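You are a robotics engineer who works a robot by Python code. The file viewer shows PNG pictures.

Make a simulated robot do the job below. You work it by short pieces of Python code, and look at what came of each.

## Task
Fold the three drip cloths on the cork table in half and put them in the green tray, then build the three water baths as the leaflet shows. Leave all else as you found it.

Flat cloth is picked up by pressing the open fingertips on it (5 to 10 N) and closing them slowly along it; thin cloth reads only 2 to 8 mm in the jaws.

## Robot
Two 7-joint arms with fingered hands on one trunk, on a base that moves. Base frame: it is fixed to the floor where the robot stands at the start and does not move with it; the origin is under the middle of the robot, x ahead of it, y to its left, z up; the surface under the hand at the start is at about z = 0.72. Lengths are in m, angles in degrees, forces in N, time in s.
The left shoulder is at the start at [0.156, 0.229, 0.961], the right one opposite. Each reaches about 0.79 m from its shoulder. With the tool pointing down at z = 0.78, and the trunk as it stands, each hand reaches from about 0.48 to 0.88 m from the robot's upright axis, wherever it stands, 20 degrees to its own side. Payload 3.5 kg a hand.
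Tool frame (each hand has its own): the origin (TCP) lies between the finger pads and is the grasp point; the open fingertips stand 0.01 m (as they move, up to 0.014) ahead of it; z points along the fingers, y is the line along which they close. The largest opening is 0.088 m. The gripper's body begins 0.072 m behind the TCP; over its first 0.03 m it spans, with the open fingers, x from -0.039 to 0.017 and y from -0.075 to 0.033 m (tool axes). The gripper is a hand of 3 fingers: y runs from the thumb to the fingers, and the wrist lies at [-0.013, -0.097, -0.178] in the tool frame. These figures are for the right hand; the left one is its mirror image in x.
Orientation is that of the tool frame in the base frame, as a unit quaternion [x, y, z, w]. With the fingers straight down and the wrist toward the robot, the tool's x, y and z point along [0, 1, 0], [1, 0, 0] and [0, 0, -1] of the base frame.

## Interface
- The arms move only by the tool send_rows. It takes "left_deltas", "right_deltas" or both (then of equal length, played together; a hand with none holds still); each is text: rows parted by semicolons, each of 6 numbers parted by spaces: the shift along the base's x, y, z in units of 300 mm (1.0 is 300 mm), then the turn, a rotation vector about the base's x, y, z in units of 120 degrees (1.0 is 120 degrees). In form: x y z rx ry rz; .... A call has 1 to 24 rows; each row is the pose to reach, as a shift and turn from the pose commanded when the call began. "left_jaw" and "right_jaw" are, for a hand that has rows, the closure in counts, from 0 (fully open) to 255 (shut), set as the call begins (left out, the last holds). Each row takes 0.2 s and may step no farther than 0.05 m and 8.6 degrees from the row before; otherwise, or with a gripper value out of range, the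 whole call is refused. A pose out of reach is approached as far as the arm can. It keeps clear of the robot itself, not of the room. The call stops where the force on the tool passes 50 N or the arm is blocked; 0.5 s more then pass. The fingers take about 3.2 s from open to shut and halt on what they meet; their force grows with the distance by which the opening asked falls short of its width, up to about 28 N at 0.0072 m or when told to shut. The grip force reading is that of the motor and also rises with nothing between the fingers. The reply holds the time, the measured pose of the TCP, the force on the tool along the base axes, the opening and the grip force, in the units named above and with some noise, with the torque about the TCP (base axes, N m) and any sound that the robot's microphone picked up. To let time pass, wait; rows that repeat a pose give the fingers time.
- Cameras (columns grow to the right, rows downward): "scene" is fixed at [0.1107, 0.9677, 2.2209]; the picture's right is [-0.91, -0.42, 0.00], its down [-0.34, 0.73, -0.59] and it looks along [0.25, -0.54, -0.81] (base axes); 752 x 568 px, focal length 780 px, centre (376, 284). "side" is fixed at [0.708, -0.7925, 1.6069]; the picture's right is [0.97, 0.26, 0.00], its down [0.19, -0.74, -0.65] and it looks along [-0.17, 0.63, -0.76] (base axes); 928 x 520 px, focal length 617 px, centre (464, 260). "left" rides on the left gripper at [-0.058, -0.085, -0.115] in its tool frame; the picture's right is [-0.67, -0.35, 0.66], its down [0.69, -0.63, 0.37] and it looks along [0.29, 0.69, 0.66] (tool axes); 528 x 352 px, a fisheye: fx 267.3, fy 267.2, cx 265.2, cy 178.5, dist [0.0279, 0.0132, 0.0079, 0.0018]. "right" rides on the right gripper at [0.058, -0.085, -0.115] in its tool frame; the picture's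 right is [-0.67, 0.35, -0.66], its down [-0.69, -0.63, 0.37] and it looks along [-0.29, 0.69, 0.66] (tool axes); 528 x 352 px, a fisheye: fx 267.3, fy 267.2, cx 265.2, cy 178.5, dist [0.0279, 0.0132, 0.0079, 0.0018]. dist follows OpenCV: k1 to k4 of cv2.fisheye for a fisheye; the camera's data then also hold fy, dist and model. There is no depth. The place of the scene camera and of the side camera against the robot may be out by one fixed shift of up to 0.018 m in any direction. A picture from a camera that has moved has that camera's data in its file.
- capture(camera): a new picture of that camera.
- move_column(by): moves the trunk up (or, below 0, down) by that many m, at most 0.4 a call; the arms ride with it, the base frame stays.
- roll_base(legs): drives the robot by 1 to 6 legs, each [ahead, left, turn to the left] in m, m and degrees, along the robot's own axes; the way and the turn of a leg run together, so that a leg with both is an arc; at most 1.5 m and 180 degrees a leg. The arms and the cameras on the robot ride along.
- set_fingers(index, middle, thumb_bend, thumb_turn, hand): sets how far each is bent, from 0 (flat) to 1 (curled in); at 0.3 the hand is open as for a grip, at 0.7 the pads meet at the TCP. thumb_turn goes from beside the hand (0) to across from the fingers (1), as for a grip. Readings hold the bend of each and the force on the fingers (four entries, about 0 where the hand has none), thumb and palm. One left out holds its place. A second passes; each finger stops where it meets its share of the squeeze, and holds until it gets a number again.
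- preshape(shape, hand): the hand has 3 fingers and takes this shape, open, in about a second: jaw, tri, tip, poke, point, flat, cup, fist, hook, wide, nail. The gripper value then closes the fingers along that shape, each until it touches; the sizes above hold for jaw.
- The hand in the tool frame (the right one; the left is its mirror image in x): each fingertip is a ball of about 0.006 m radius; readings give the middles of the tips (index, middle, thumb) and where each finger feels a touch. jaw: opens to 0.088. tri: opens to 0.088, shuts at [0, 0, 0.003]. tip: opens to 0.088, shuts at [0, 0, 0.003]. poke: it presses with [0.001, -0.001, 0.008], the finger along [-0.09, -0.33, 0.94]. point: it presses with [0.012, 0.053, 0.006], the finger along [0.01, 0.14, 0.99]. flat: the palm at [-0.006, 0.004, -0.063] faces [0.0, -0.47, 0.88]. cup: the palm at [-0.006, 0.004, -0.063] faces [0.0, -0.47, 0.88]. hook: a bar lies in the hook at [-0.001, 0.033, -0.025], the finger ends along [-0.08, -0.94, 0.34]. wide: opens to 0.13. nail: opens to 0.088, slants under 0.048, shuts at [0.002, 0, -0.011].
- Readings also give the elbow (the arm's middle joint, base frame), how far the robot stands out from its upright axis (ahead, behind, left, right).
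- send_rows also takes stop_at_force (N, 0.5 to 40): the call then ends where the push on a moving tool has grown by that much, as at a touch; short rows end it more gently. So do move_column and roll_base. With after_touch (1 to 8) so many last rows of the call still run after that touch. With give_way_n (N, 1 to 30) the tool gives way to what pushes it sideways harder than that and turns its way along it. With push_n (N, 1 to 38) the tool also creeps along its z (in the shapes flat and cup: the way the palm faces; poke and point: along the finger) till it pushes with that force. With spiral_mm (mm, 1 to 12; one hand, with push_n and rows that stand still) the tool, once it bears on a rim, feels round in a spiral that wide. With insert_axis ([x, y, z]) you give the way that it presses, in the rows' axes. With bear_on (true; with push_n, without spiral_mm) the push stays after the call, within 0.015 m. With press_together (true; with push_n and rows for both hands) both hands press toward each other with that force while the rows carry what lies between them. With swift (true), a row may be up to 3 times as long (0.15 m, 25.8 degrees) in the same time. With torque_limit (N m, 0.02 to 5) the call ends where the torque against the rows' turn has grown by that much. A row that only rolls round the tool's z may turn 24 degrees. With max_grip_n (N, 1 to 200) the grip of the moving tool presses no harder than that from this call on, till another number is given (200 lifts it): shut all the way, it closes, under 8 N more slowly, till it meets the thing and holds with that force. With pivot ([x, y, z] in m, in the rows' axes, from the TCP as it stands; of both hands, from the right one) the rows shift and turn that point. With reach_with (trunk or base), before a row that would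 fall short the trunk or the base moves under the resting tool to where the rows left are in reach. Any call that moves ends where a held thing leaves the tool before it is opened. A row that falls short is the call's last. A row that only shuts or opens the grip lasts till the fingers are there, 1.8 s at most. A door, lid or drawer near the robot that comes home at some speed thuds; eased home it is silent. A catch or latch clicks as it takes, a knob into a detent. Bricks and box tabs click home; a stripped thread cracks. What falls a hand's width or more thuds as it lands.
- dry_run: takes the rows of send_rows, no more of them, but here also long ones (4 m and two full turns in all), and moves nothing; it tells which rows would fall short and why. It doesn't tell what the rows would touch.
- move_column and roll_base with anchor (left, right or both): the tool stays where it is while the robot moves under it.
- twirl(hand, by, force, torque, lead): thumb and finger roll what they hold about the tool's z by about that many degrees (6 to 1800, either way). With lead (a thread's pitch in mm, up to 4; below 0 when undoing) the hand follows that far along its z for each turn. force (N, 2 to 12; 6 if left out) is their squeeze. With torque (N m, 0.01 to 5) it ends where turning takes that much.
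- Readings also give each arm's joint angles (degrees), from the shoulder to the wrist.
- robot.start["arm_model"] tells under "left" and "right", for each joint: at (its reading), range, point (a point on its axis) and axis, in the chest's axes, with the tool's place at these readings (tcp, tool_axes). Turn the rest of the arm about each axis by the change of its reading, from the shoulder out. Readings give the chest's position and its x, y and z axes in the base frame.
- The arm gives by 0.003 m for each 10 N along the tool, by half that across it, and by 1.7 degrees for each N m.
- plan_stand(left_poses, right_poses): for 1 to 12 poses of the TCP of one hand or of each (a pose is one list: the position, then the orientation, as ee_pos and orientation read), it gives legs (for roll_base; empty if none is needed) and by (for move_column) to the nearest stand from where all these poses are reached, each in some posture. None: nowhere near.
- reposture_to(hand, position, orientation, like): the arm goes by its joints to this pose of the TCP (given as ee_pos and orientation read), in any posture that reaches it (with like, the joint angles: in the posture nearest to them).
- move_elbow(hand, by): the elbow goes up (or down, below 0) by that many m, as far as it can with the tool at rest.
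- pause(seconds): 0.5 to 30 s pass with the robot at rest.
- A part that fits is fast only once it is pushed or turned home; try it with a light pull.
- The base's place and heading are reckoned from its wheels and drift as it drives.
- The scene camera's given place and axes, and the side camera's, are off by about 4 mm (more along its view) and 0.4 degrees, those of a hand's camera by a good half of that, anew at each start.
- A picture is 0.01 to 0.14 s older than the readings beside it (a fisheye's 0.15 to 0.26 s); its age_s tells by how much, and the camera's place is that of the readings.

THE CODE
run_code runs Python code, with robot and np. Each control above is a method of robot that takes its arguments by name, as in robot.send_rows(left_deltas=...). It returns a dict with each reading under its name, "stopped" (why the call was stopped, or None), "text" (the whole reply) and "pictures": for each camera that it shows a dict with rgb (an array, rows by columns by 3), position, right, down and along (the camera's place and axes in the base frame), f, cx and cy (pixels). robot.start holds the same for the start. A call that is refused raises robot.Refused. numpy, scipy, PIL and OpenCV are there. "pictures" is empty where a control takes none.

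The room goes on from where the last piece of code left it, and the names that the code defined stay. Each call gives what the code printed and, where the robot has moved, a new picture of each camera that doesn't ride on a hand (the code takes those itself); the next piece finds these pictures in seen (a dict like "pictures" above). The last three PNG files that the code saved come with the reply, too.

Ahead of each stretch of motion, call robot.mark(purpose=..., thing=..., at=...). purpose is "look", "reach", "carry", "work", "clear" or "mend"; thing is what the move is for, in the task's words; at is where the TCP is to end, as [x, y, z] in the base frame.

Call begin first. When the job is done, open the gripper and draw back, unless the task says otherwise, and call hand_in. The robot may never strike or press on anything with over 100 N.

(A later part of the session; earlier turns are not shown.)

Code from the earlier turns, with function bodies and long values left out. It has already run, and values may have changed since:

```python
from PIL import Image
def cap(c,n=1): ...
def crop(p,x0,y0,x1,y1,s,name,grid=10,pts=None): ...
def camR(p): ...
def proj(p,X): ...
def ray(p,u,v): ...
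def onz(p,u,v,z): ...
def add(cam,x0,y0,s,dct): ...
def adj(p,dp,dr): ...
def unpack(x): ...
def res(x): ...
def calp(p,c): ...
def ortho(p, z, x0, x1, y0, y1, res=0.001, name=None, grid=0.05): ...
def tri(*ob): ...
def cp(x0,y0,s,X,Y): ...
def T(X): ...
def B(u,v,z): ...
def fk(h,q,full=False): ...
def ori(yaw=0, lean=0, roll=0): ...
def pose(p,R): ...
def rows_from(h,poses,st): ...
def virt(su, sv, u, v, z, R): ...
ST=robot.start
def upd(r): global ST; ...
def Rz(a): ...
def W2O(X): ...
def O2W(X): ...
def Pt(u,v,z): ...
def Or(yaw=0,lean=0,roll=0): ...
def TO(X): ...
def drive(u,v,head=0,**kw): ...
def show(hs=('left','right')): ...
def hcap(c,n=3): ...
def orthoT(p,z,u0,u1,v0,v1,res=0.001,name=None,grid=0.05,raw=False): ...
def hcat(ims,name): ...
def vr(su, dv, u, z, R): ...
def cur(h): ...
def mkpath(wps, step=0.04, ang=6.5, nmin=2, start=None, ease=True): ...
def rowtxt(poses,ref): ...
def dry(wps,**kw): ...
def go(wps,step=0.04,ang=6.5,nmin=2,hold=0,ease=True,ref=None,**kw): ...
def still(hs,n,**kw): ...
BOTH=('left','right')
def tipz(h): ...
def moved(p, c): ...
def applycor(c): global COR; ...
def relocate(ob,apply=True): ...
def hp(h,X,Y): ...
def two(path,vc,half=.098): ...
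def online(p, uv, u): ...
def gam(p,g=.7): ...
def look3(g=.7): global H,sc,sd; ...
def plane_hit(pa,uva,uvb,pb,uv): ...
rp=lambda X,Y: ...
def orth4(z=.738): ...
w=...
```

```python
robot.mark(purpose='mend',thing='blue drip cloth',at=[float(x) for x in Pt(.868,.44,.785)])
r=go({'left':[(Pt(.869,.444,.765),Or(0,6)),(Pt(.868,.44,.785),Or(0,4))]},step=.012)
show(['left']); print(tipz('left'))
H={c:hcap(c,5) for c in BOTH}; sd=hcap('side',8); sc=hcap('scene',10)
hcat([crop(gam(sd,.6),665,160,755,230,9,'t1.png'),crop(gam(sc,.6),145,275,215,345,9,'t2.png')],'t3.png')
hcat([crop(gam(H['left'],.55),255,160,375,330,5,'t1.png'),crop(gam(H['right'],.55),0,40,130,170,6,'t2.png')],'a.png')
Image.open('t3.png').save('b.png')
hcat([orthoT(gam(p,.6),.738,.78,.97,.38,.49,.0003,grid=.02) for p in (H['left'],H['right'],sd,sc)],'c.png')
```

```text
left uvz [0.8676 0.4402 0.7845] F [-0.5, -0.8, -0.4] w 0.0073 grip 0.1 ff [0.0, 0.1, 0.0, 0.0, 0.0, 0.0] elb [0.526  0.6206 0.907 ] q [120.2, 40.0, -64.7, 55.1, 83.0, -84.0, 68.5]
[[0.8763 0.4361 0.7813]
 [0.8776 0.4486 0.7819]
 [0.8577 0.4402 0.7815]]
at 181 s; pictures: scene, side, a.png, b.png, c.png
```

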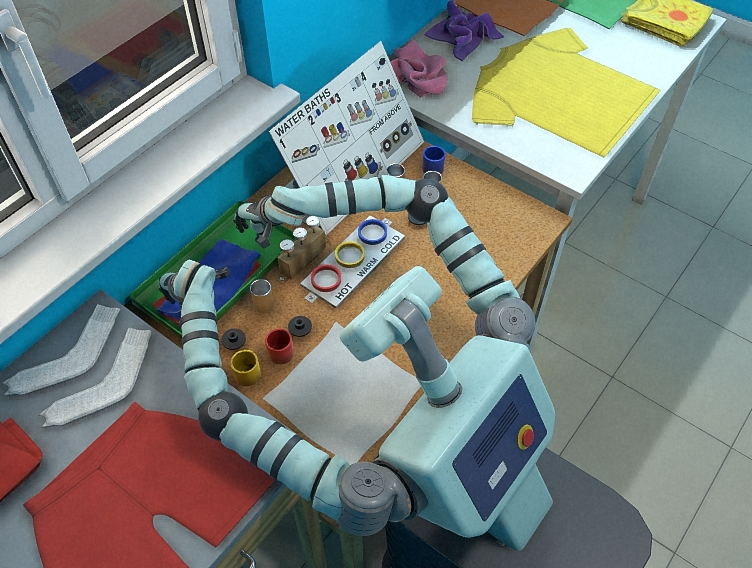

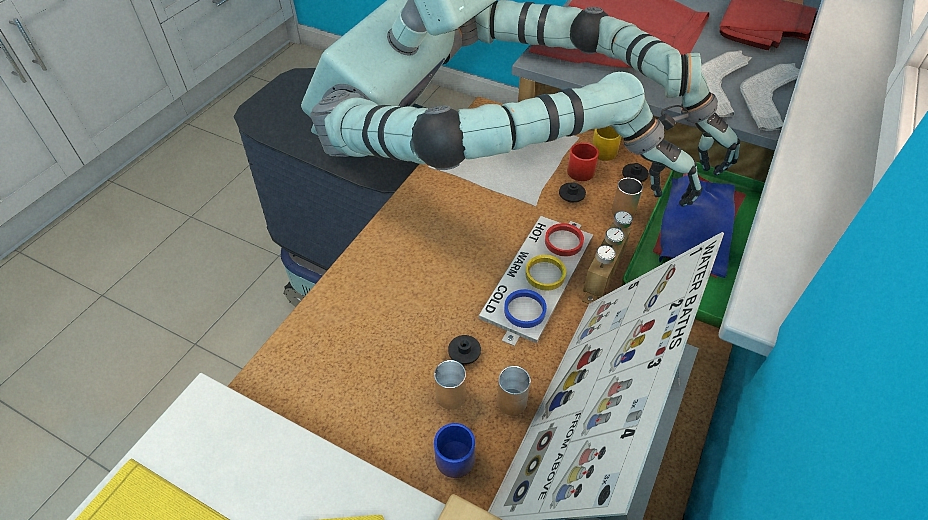

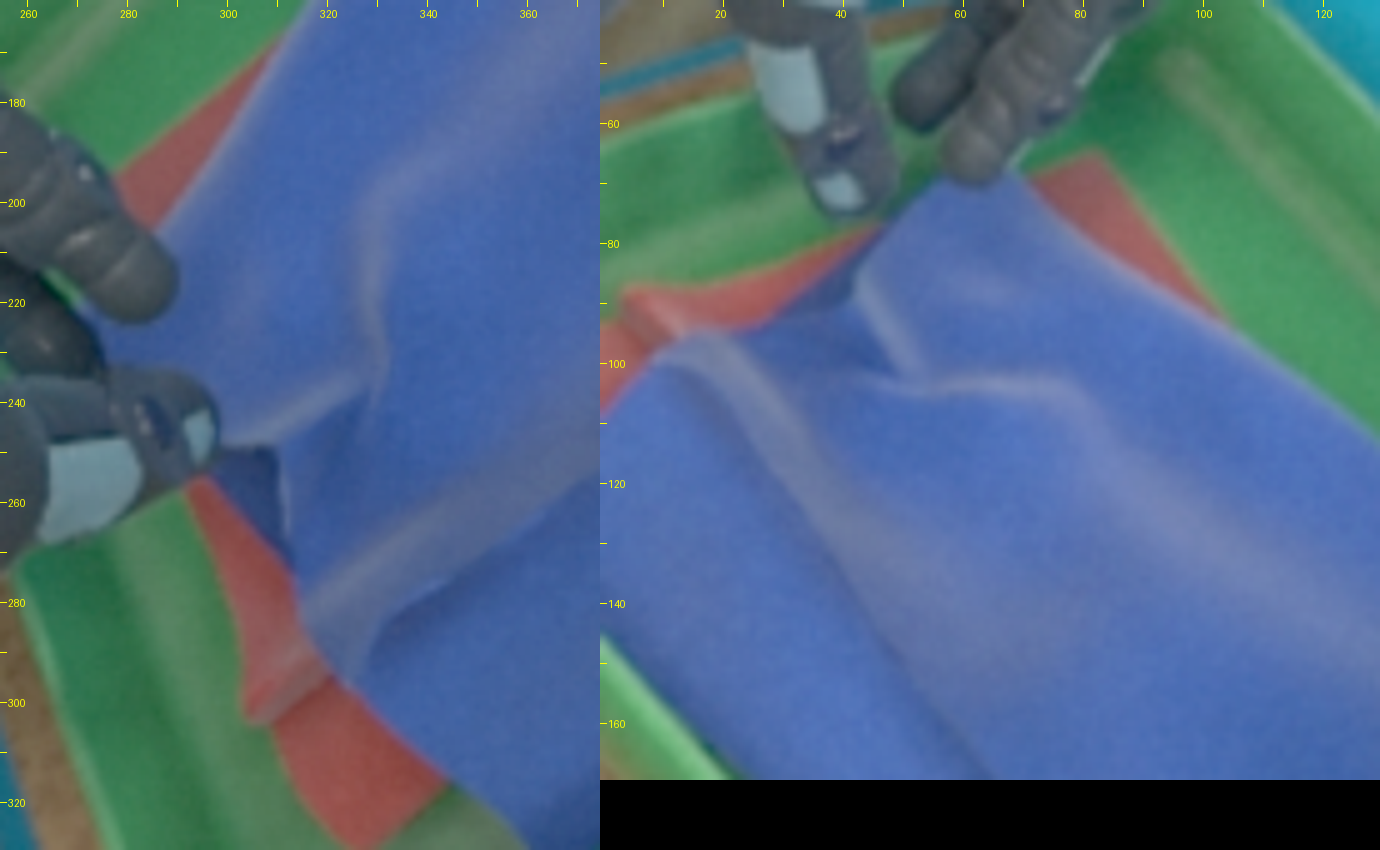

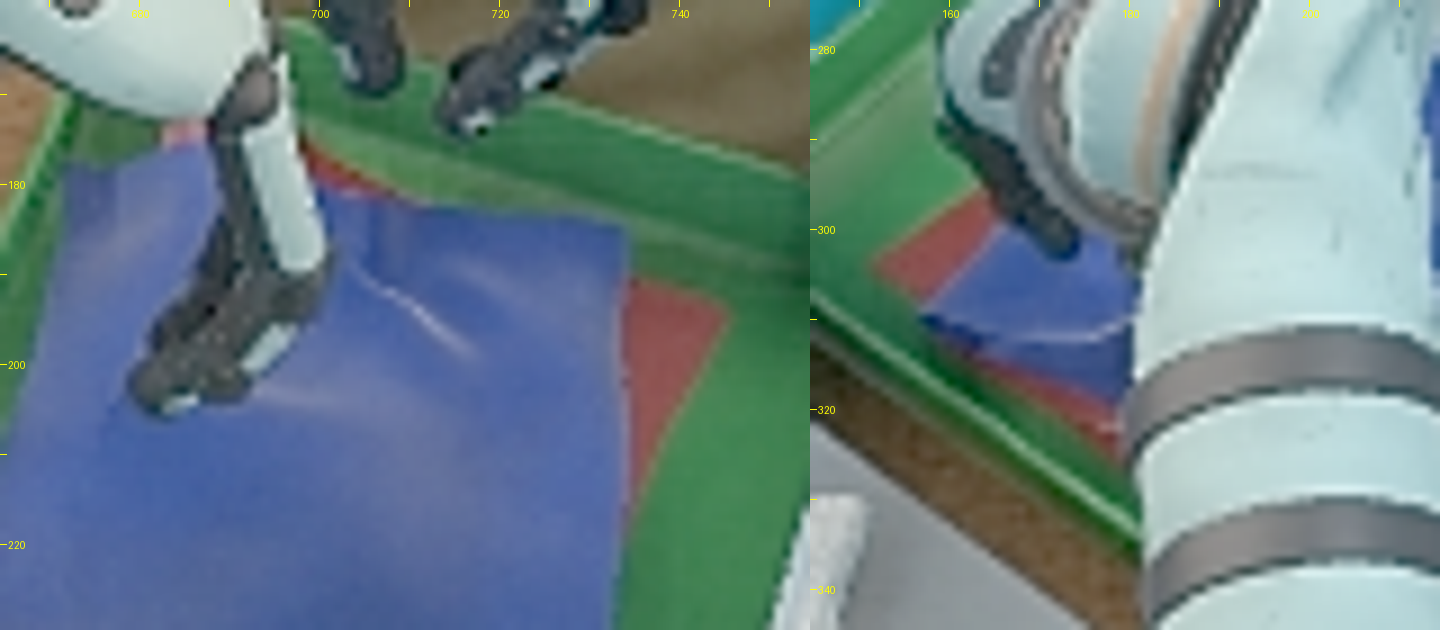

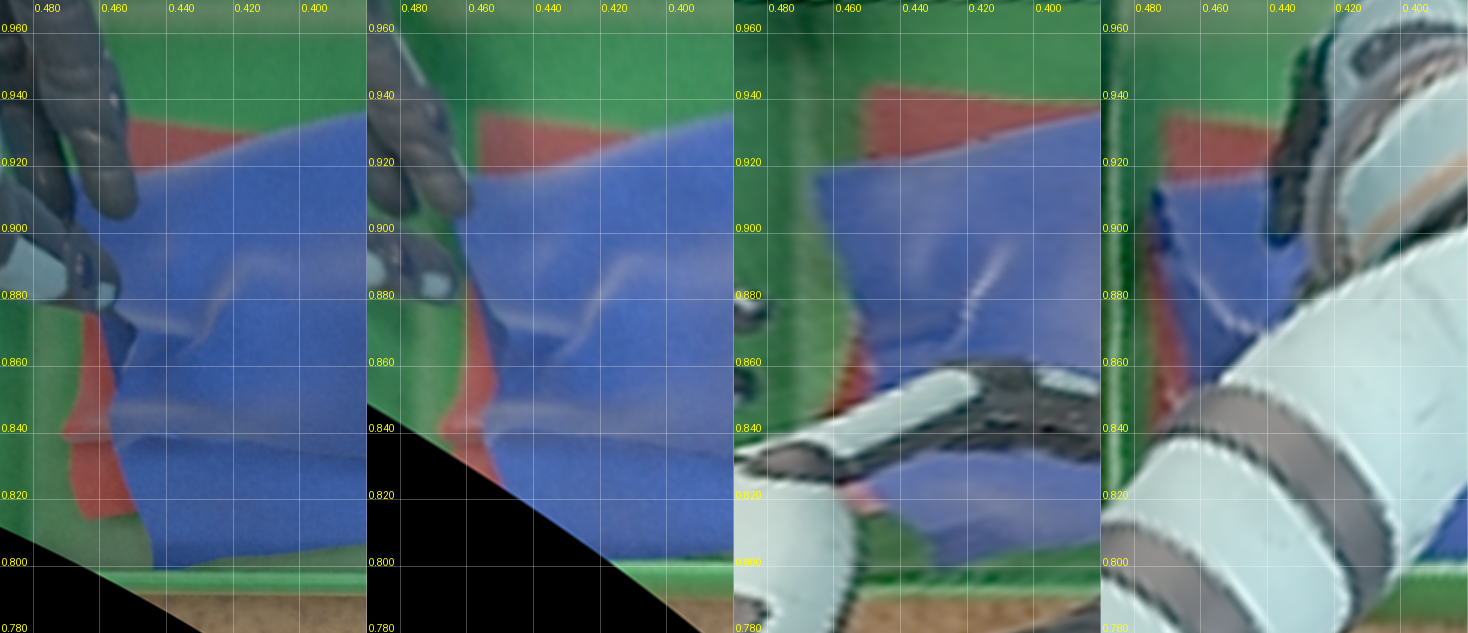

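```python
robot.mark(purpose='mend',thing='blue drip cloth',at=[float(x) for x in Pt(.868,.439,.743)])
r=go({'left':[(Pt(.868,.439,.765),Or(0,2)),(Pt(.868,.439,.7432),Or(0,1))]},step=.007,left_jaw=165)
show(['left']); print(tipz('left'))
r=still(['left'],2,left_jaw=255,max_grip_n=6)
show(['left']); print(tipz('left'))
def look5():
    global H,sd,sc
    H={c:hcap(c,4) for c in BOTH}; sd=hcap('side',6); sc=hcap('scene',8)
    hcat([crop(gam(sd,.6),665,160,755,230,9,'t1.png'),crop(gam(sc,.6),145,275,215,345,9,'t2.png')],'t3.png')
    hcat([crop(gam(H['left'],.55),235,160,385,340,4.5,'t1.png'),crop(gam(H['right'],.55),0,40,130,170,6,'t2.png')],'a.png')
    Image.open('t3.png').save('b.png')
    hcat([orthoT(gam(p,.6),.738,.78,.97,.38,.49,.0003,grid=.02) for p in (H['left'],H['right'],sd,sc)],'c.png')
look5()
```

```text
left uvz [0.8683 0.4386 0.7434] F [0.2, -0.7, 0.5] w 0.028 grip 0.0 ff [0.0, 0.1, 0.0, 0.1, 0.1, 0.1] elb [0.5271 0.6147 0.888 ] q [117.0, 38.0, -64.6, 52.4, 82.4, -81.6, 66.9]
[[0.8902 0.4337 0.7392]
 [0.8888 0.447  0.7398]
 [0.8467 0.4384 0.74  ]]
left uvz [0.8684 0.4386 0.7435] F [0.0, -0.8, 0.2] w 0.0 grip 6.0 ff [0.0, 0.1, 0.0, 0.1, 0.0, 0.1] elb [0.5271 0.6147 0.888 ] q [117.0, 38.0, -64.6, 52.4, 82.3, -81.6, 66.9]
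[[0.8688 0.4339 0.7402]
 [0.8707 0.4481 0.7381]
 [0.8616 0.4381 0.7397]]
at 187 s; pictures: scene, side, a.png, b.png, c.png
```

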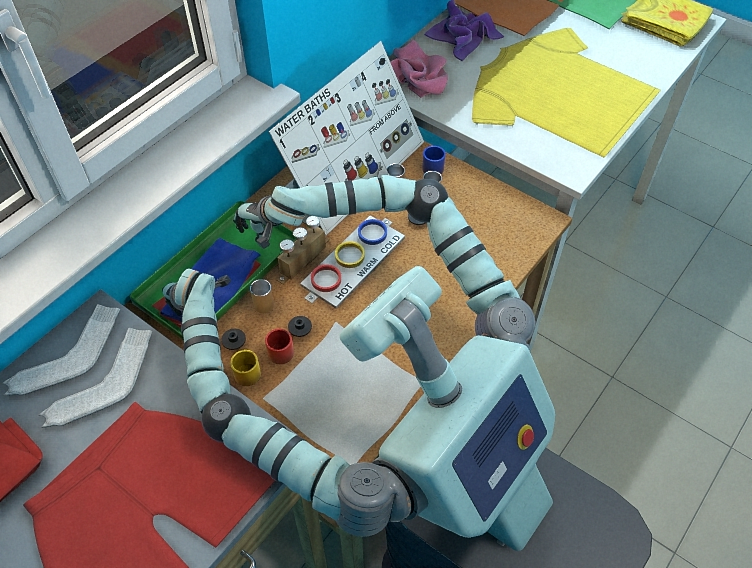

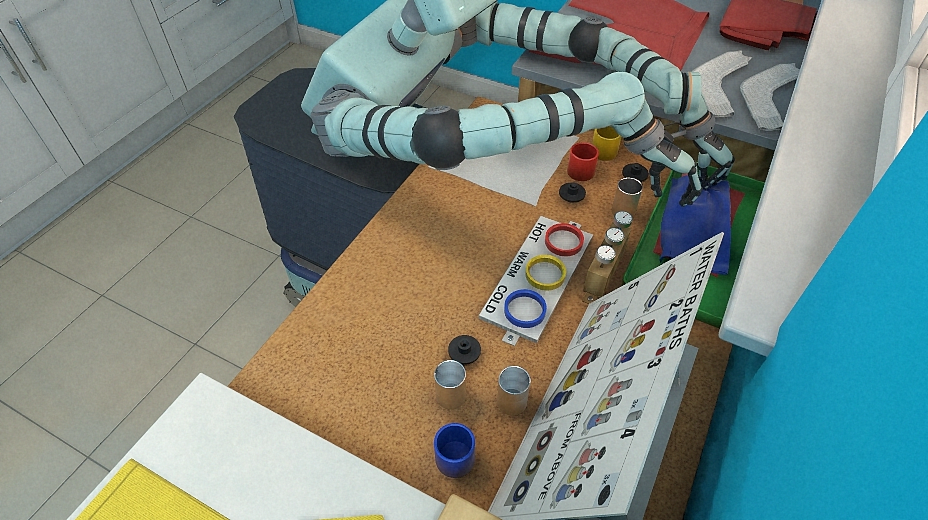

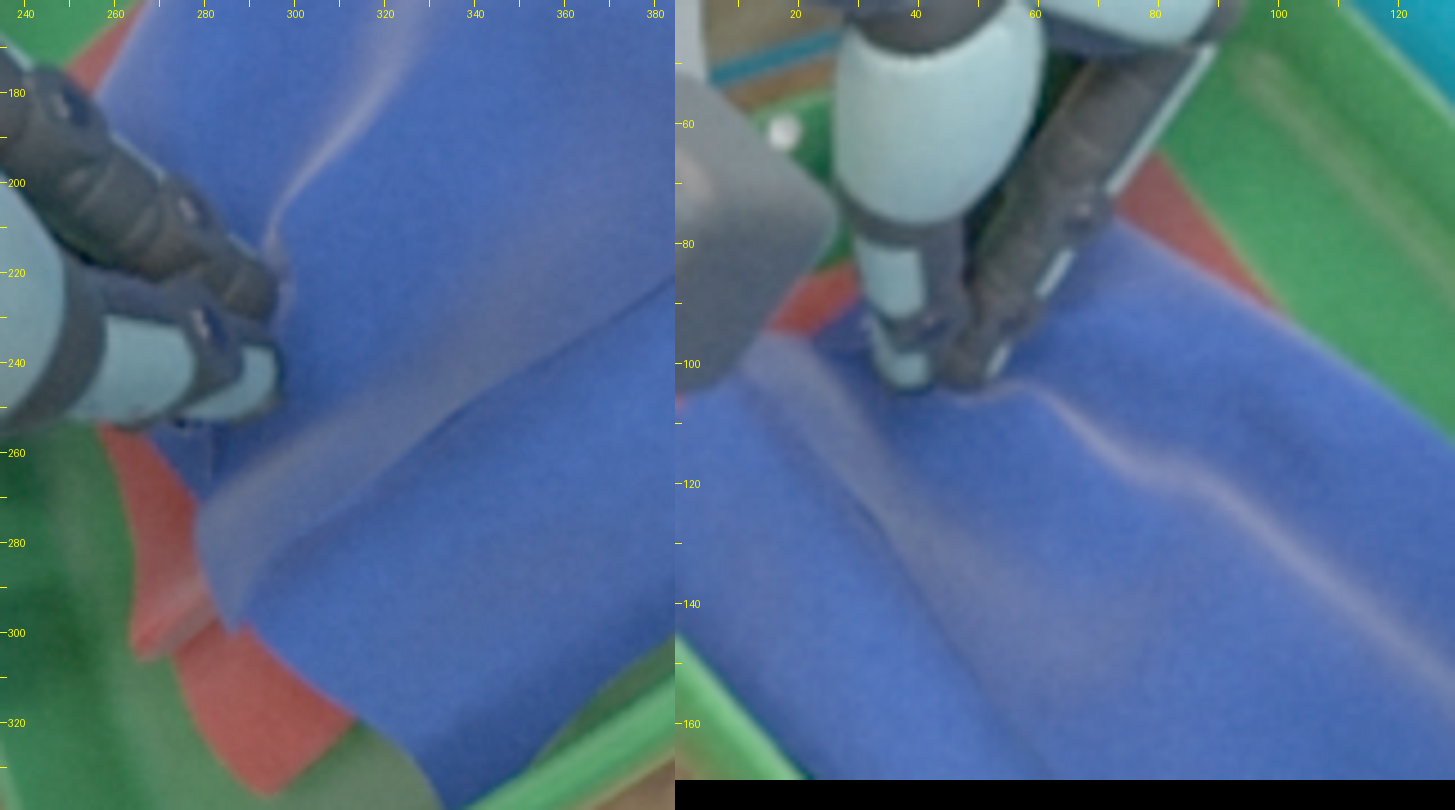

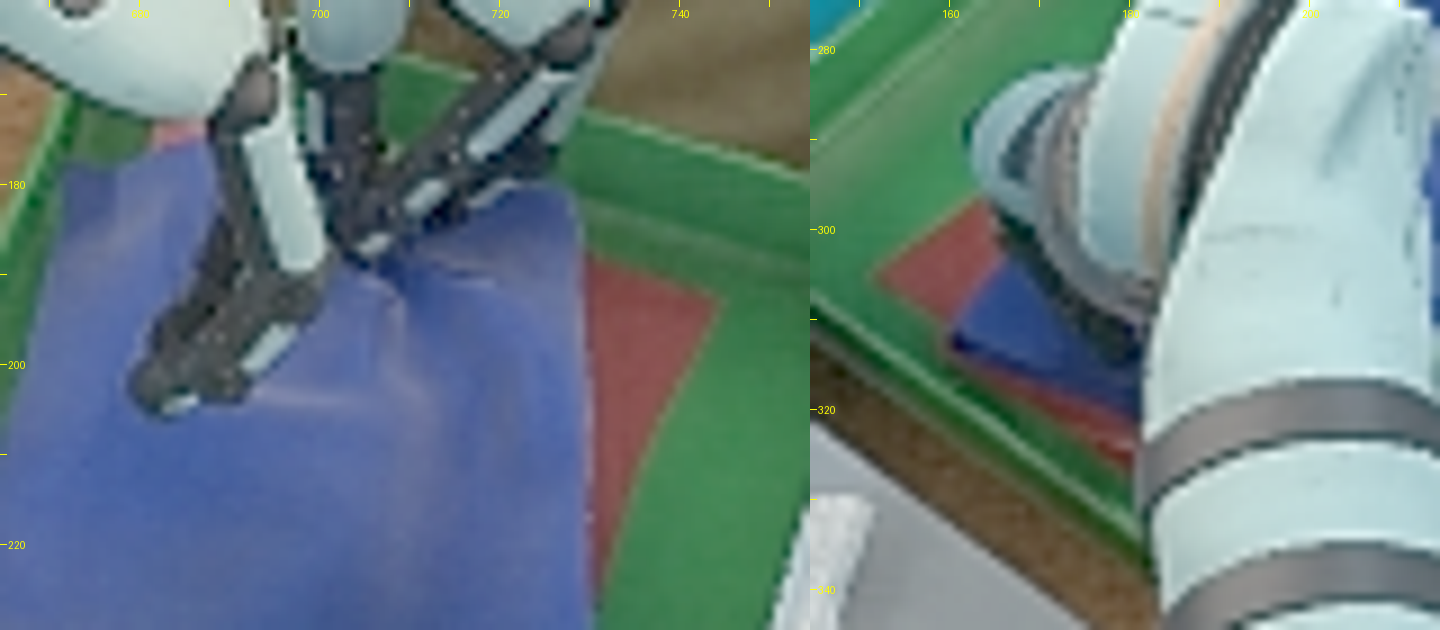

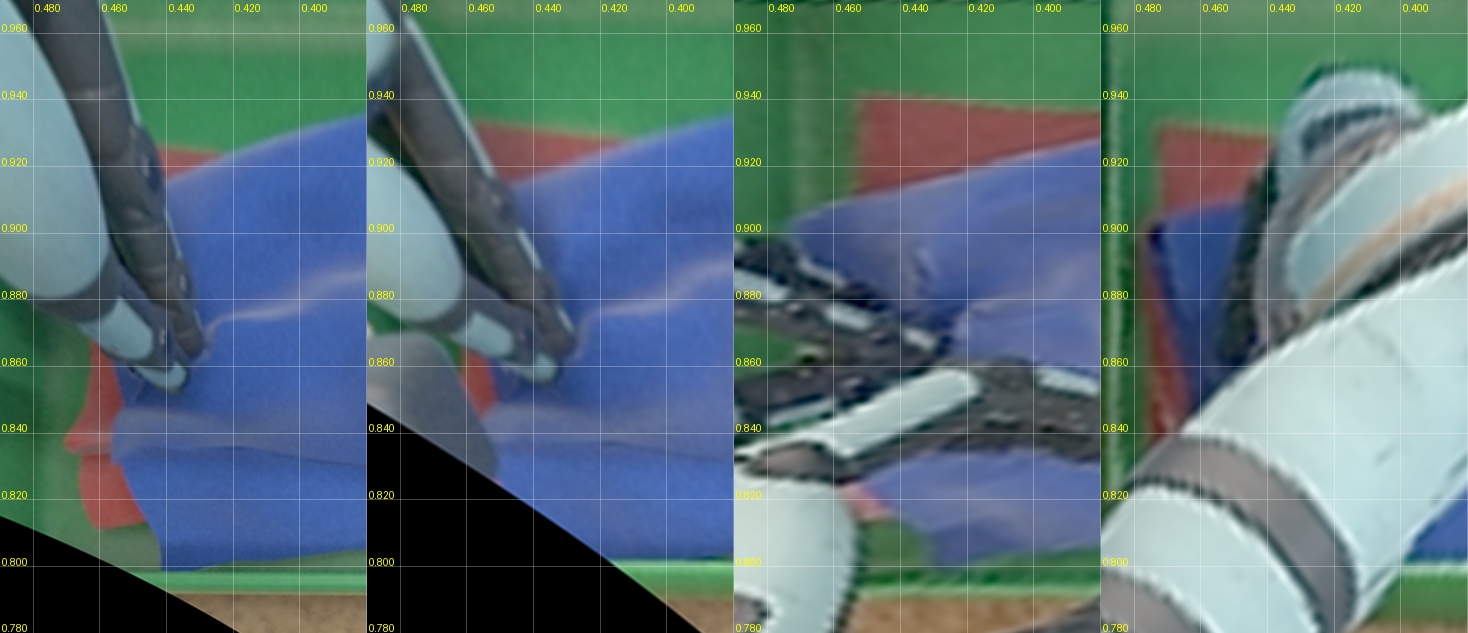

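```python
robot.mark(purpose='mend',thing='blue drip cloth',at=[float(x) for x in Pt(.852,.438,.765)])
r=go({'left':[(Pt(.866,.4385,.755),Or(0,1)),(Pt(.853,.438,.765),Or(0,0))]},step=.007)
show(['left']); print(tipz('left')); look5()
```

```text
left uvz [0.8526 0.4381 0.765 ] F [1.0, -1.0, 0.1] w 0.0 grip 5.8 ff [0.0, 0.0, 0.1, 0.1, 0.0, 0.0] elb [0.5264 0.6238 0.898 ] q [118.4, 40.1, -64.0, 57.3, 85.3, -87.8, 71.3]
[[0.8517 0.431  0.7622]
 [0.8547 0.4469 0.7602]
 [0.8463 0.4381 0.7613]]
at 190 s; pictures: scene, side, a.png, b.png, c.png
```

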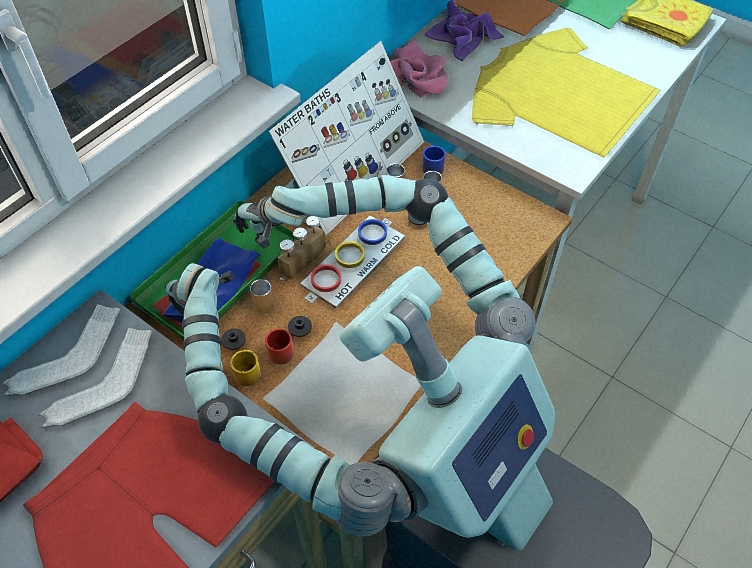

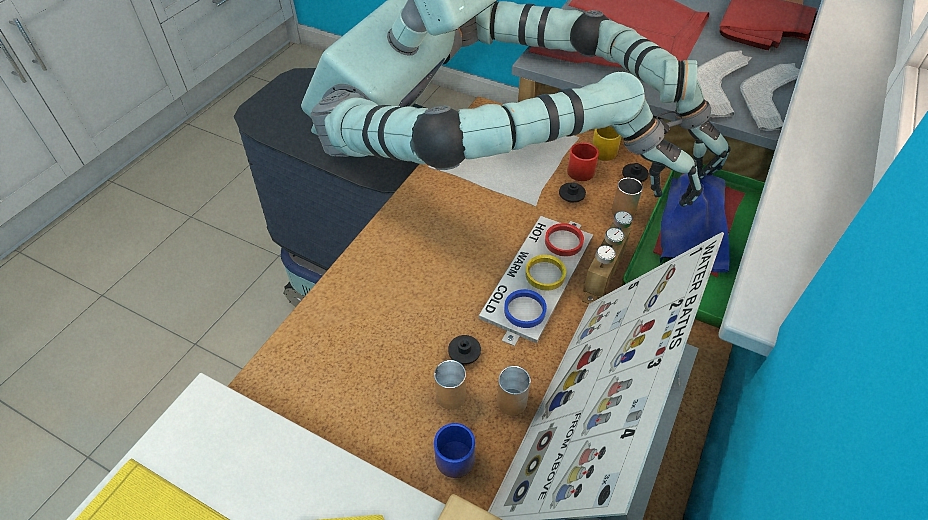

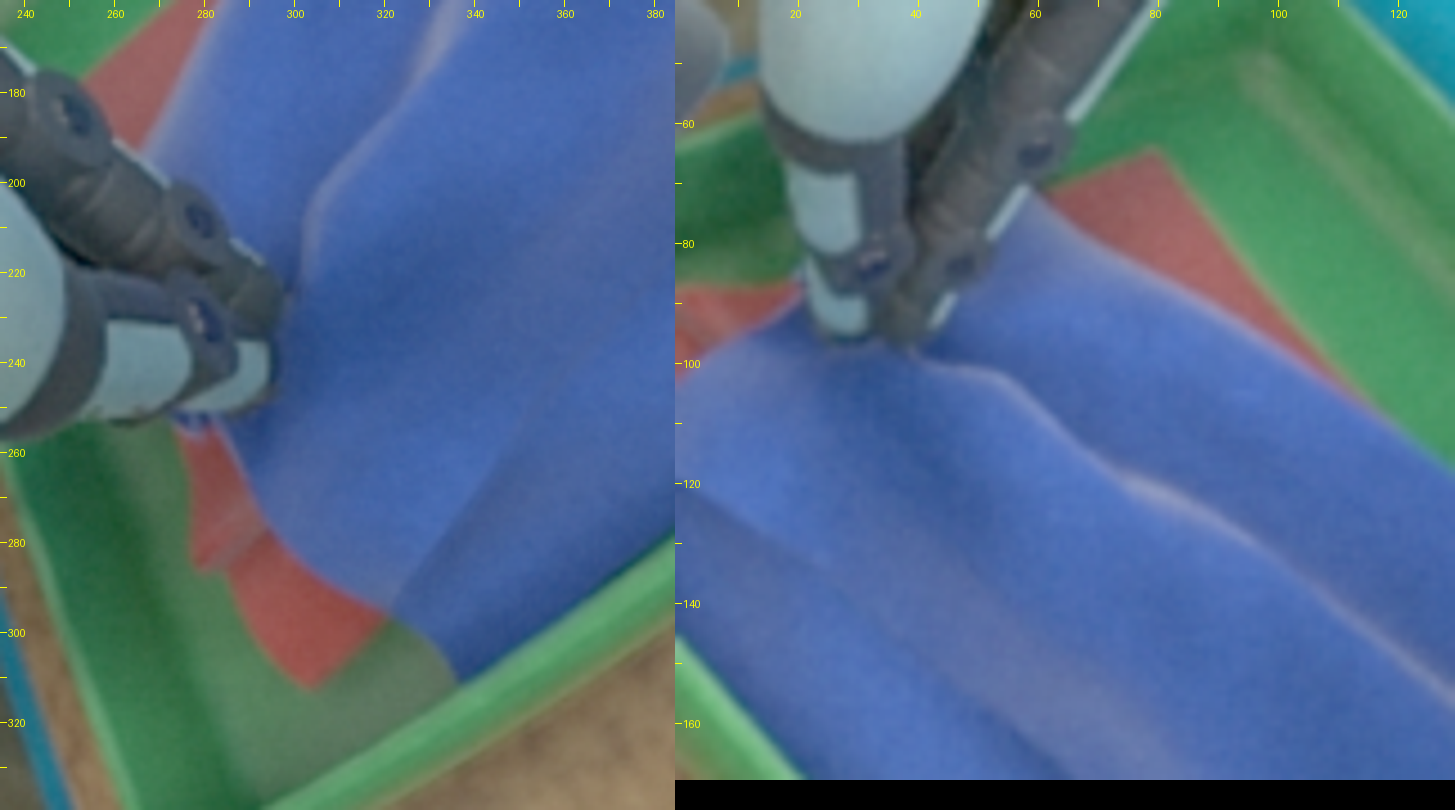

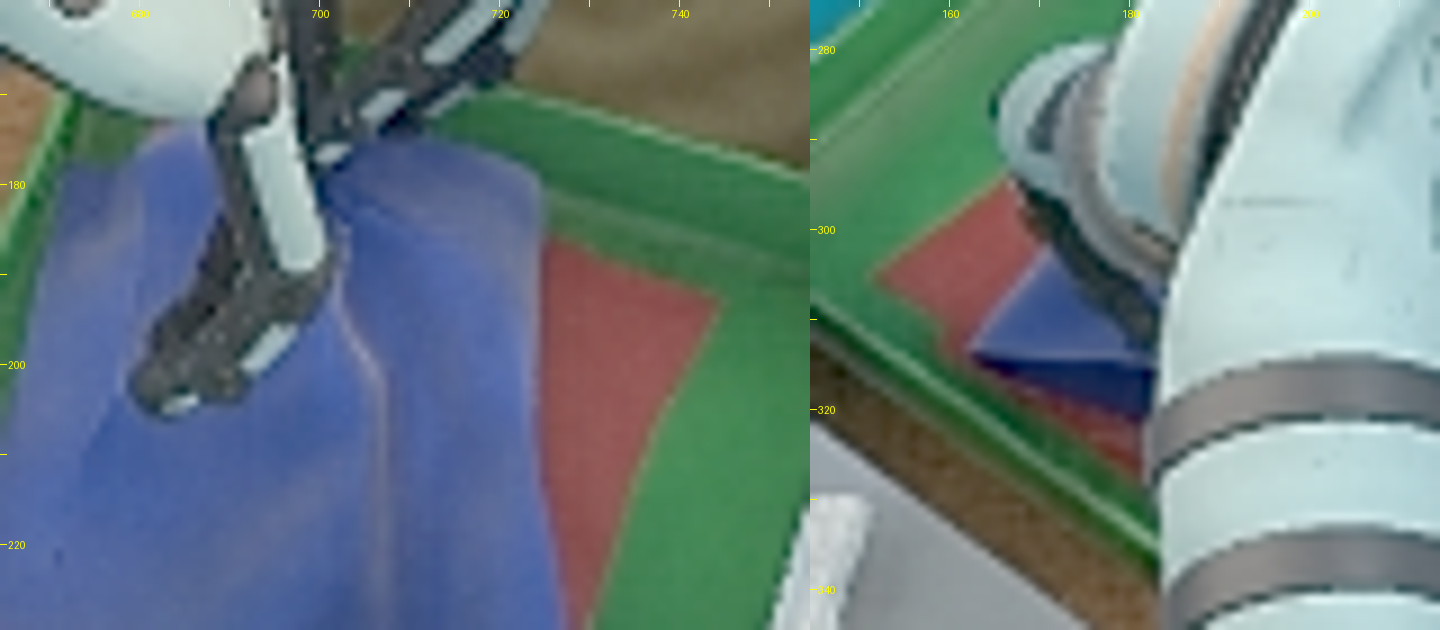

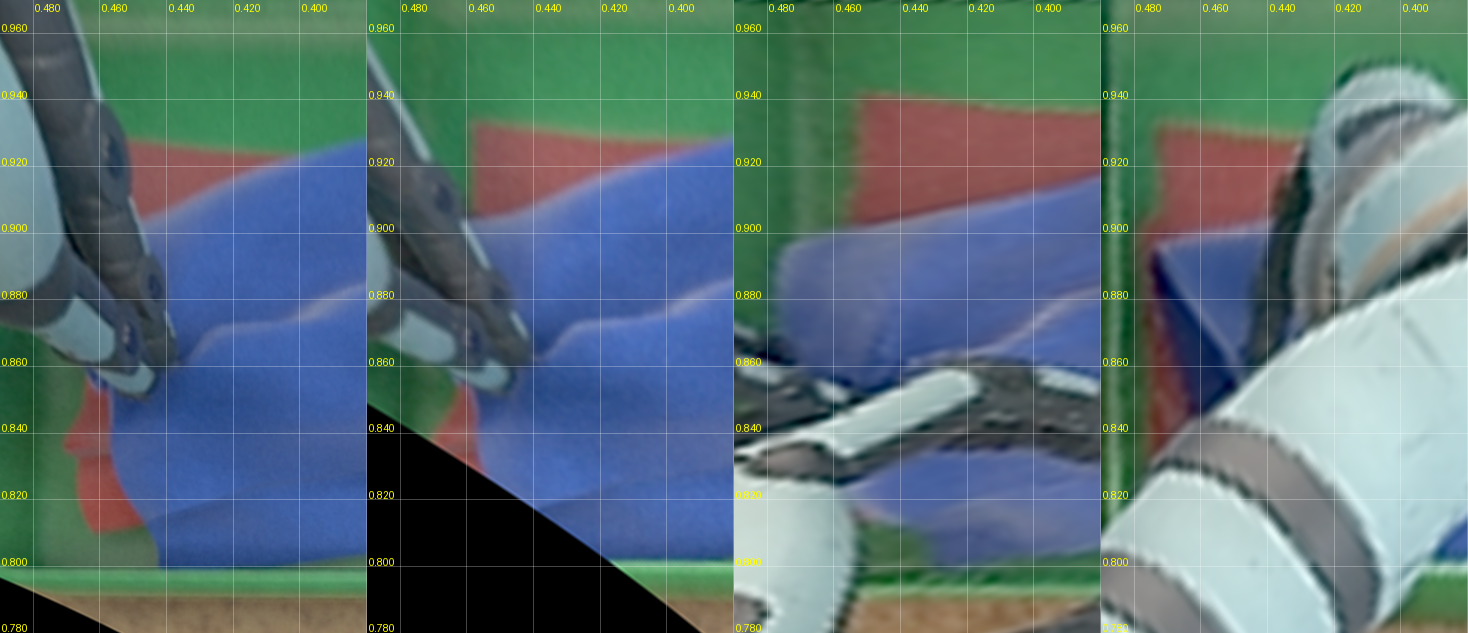

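```python
robot.mark(purpose='clear',thing='blue drip cloth',at=[float(x) for x in Pt(.85,.438,.79)])
r=go({'left':[(Pt(.853,.438,.758),Or(0,0))]},step=.007,nmin=1)
r=still(['left'],3,left_jaw=170,max_grip_n=9)
r=go({'left':[(Pt(.85,.438,.79),Or(0,2))]},step=.012)
show(['left']); print(tipz('left')); look3(); orth4()
```

```text
left uvz [0.8499 0.4382 0.7903] F [0.4, 0.5, -1.6] w 0.029 grip 0.1 ff [0.0, 0.1, 0.0, 0.0, 0.0, 0.0] elb [0.5239 0.6315 0.9119] q [120.5, 42.2, -64.9, 60.1, 86.3, -88.2, 72.4]
[[0.8708 0.4339 0.7873]
 [0.8709 0.4477 0.7886]
 [0.8286 0.4386 0.7867]]
at 194 s; pictures: scene, side, a.png, b.png, c.png
```

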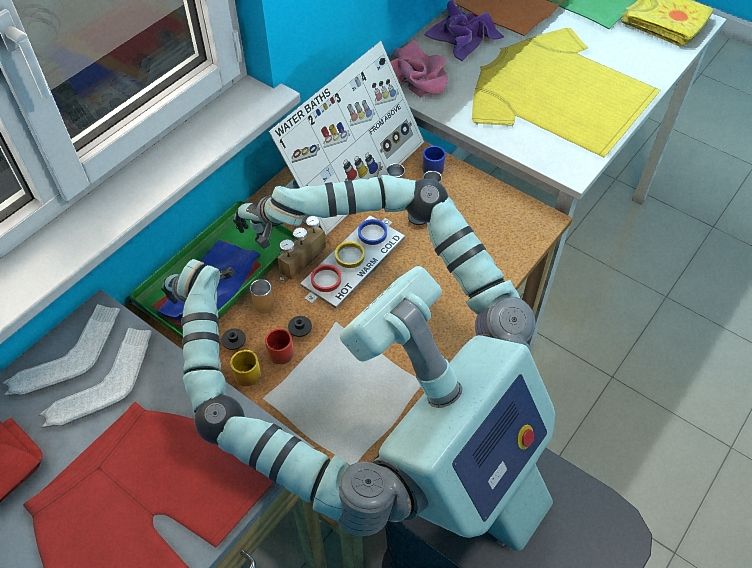

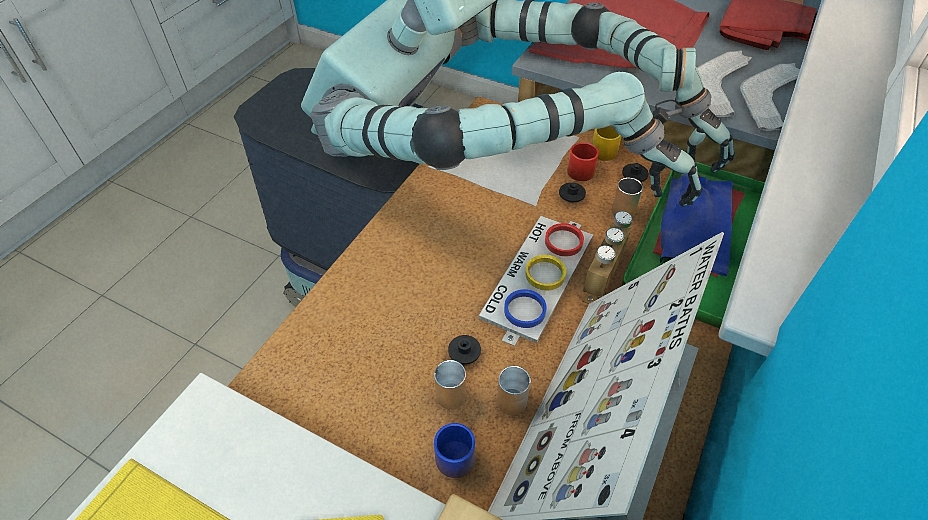

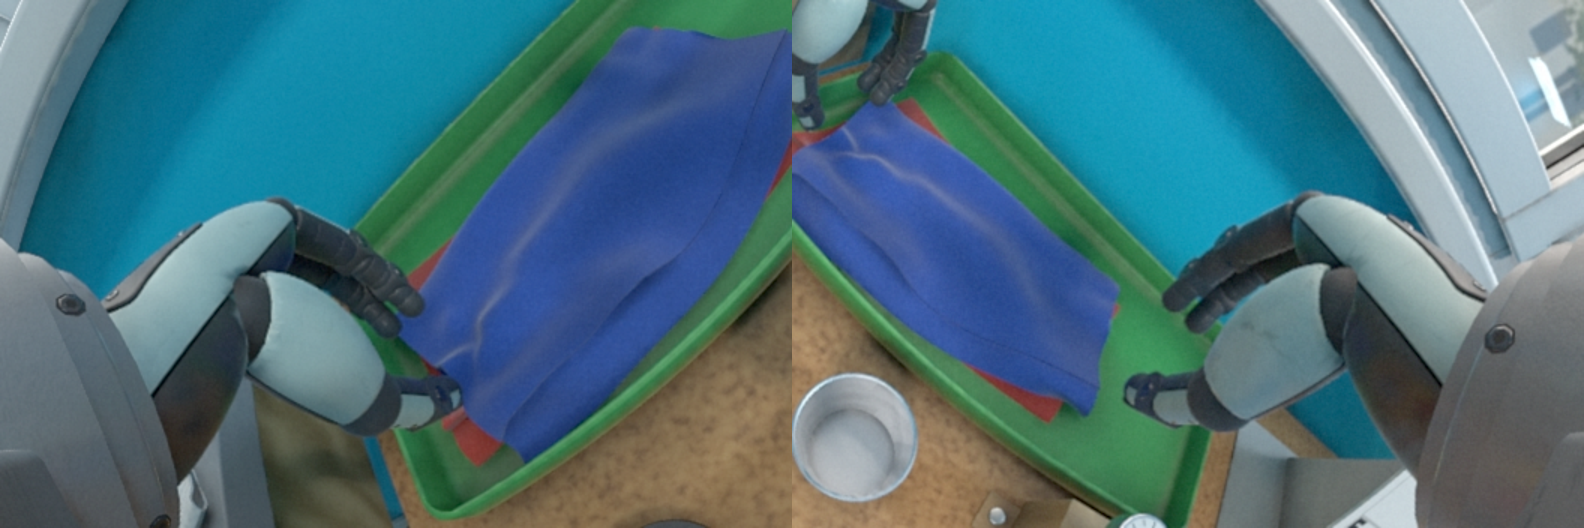

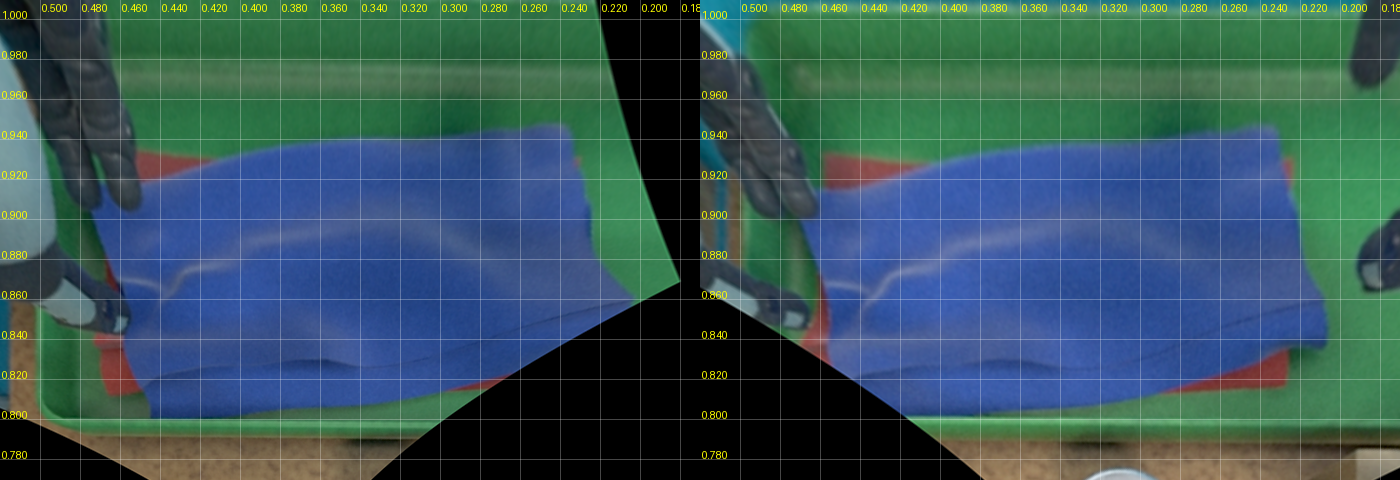

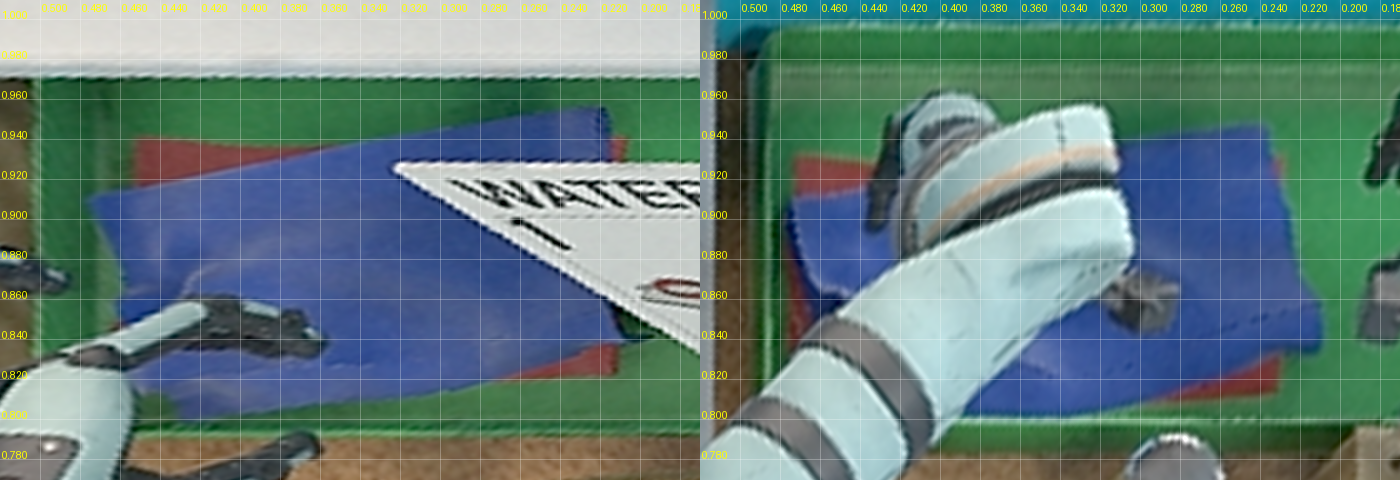

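```python
robot.mark(purpose='reach',thing='white drip cloth',at=[float(x) for x in Pt(.45,.47,.85)])
w={'left':[(Pt(.815,.44,.85),Or(0,4)),(Pt(.74,.45,.875),Or(0,3)),(Pt(.585,.468,.85),Or(0,.8))],
   'right':[(Pt(.79,.245,.872),Or(0,6)),(Pt(.73,.255,.885),Or(0,4)),(Pt(.585,.272,.85),Or(0,.5))]}
if dry(w):
    r=go(w,left_jaw=80,right_jaw=80)
    x,y,h=ST['robot x, y, heading']; print(TO([x,y,0]))
    r=drive(-.095,TO([x,y,0])[1])
show(BOTH); look3()
sc=hcap('scene',3); sd=hcap('side',3)
```

```text
dry 9 rows: every row is in reach
[0.0354 0.3558 0.    ]
stand [-0.1004  0.3513] -0.22
left uvz [0.4514 0.4763 0.8493] F [-0.7, -0.9, -0.3] w 0.0609 grip 0.1 ff [0.0, 0.0, 0.0, 0.0, 0.1, 0.1] elb [0.3046 0.7692 0.992 ] q [133.6, 73.7, -69.1, 128.2, 117.3, -113.1, 122.8]
right uvz [0.4543 0.2796 0.8475] F [-0.2, -1.8, 1.0] w 0.0602 grip 0.1 ff [0.0, 0.0, 0.0, 0.0, 0.1, 0.1] elb [ 0.2999 -0.0153  1.055 ] q [153.5, 66.0, -92.6, 123.6, -124.4, 95.7, -118.9]
at 199 s; pictures: scene, side, a.png, b.png, c.png
```

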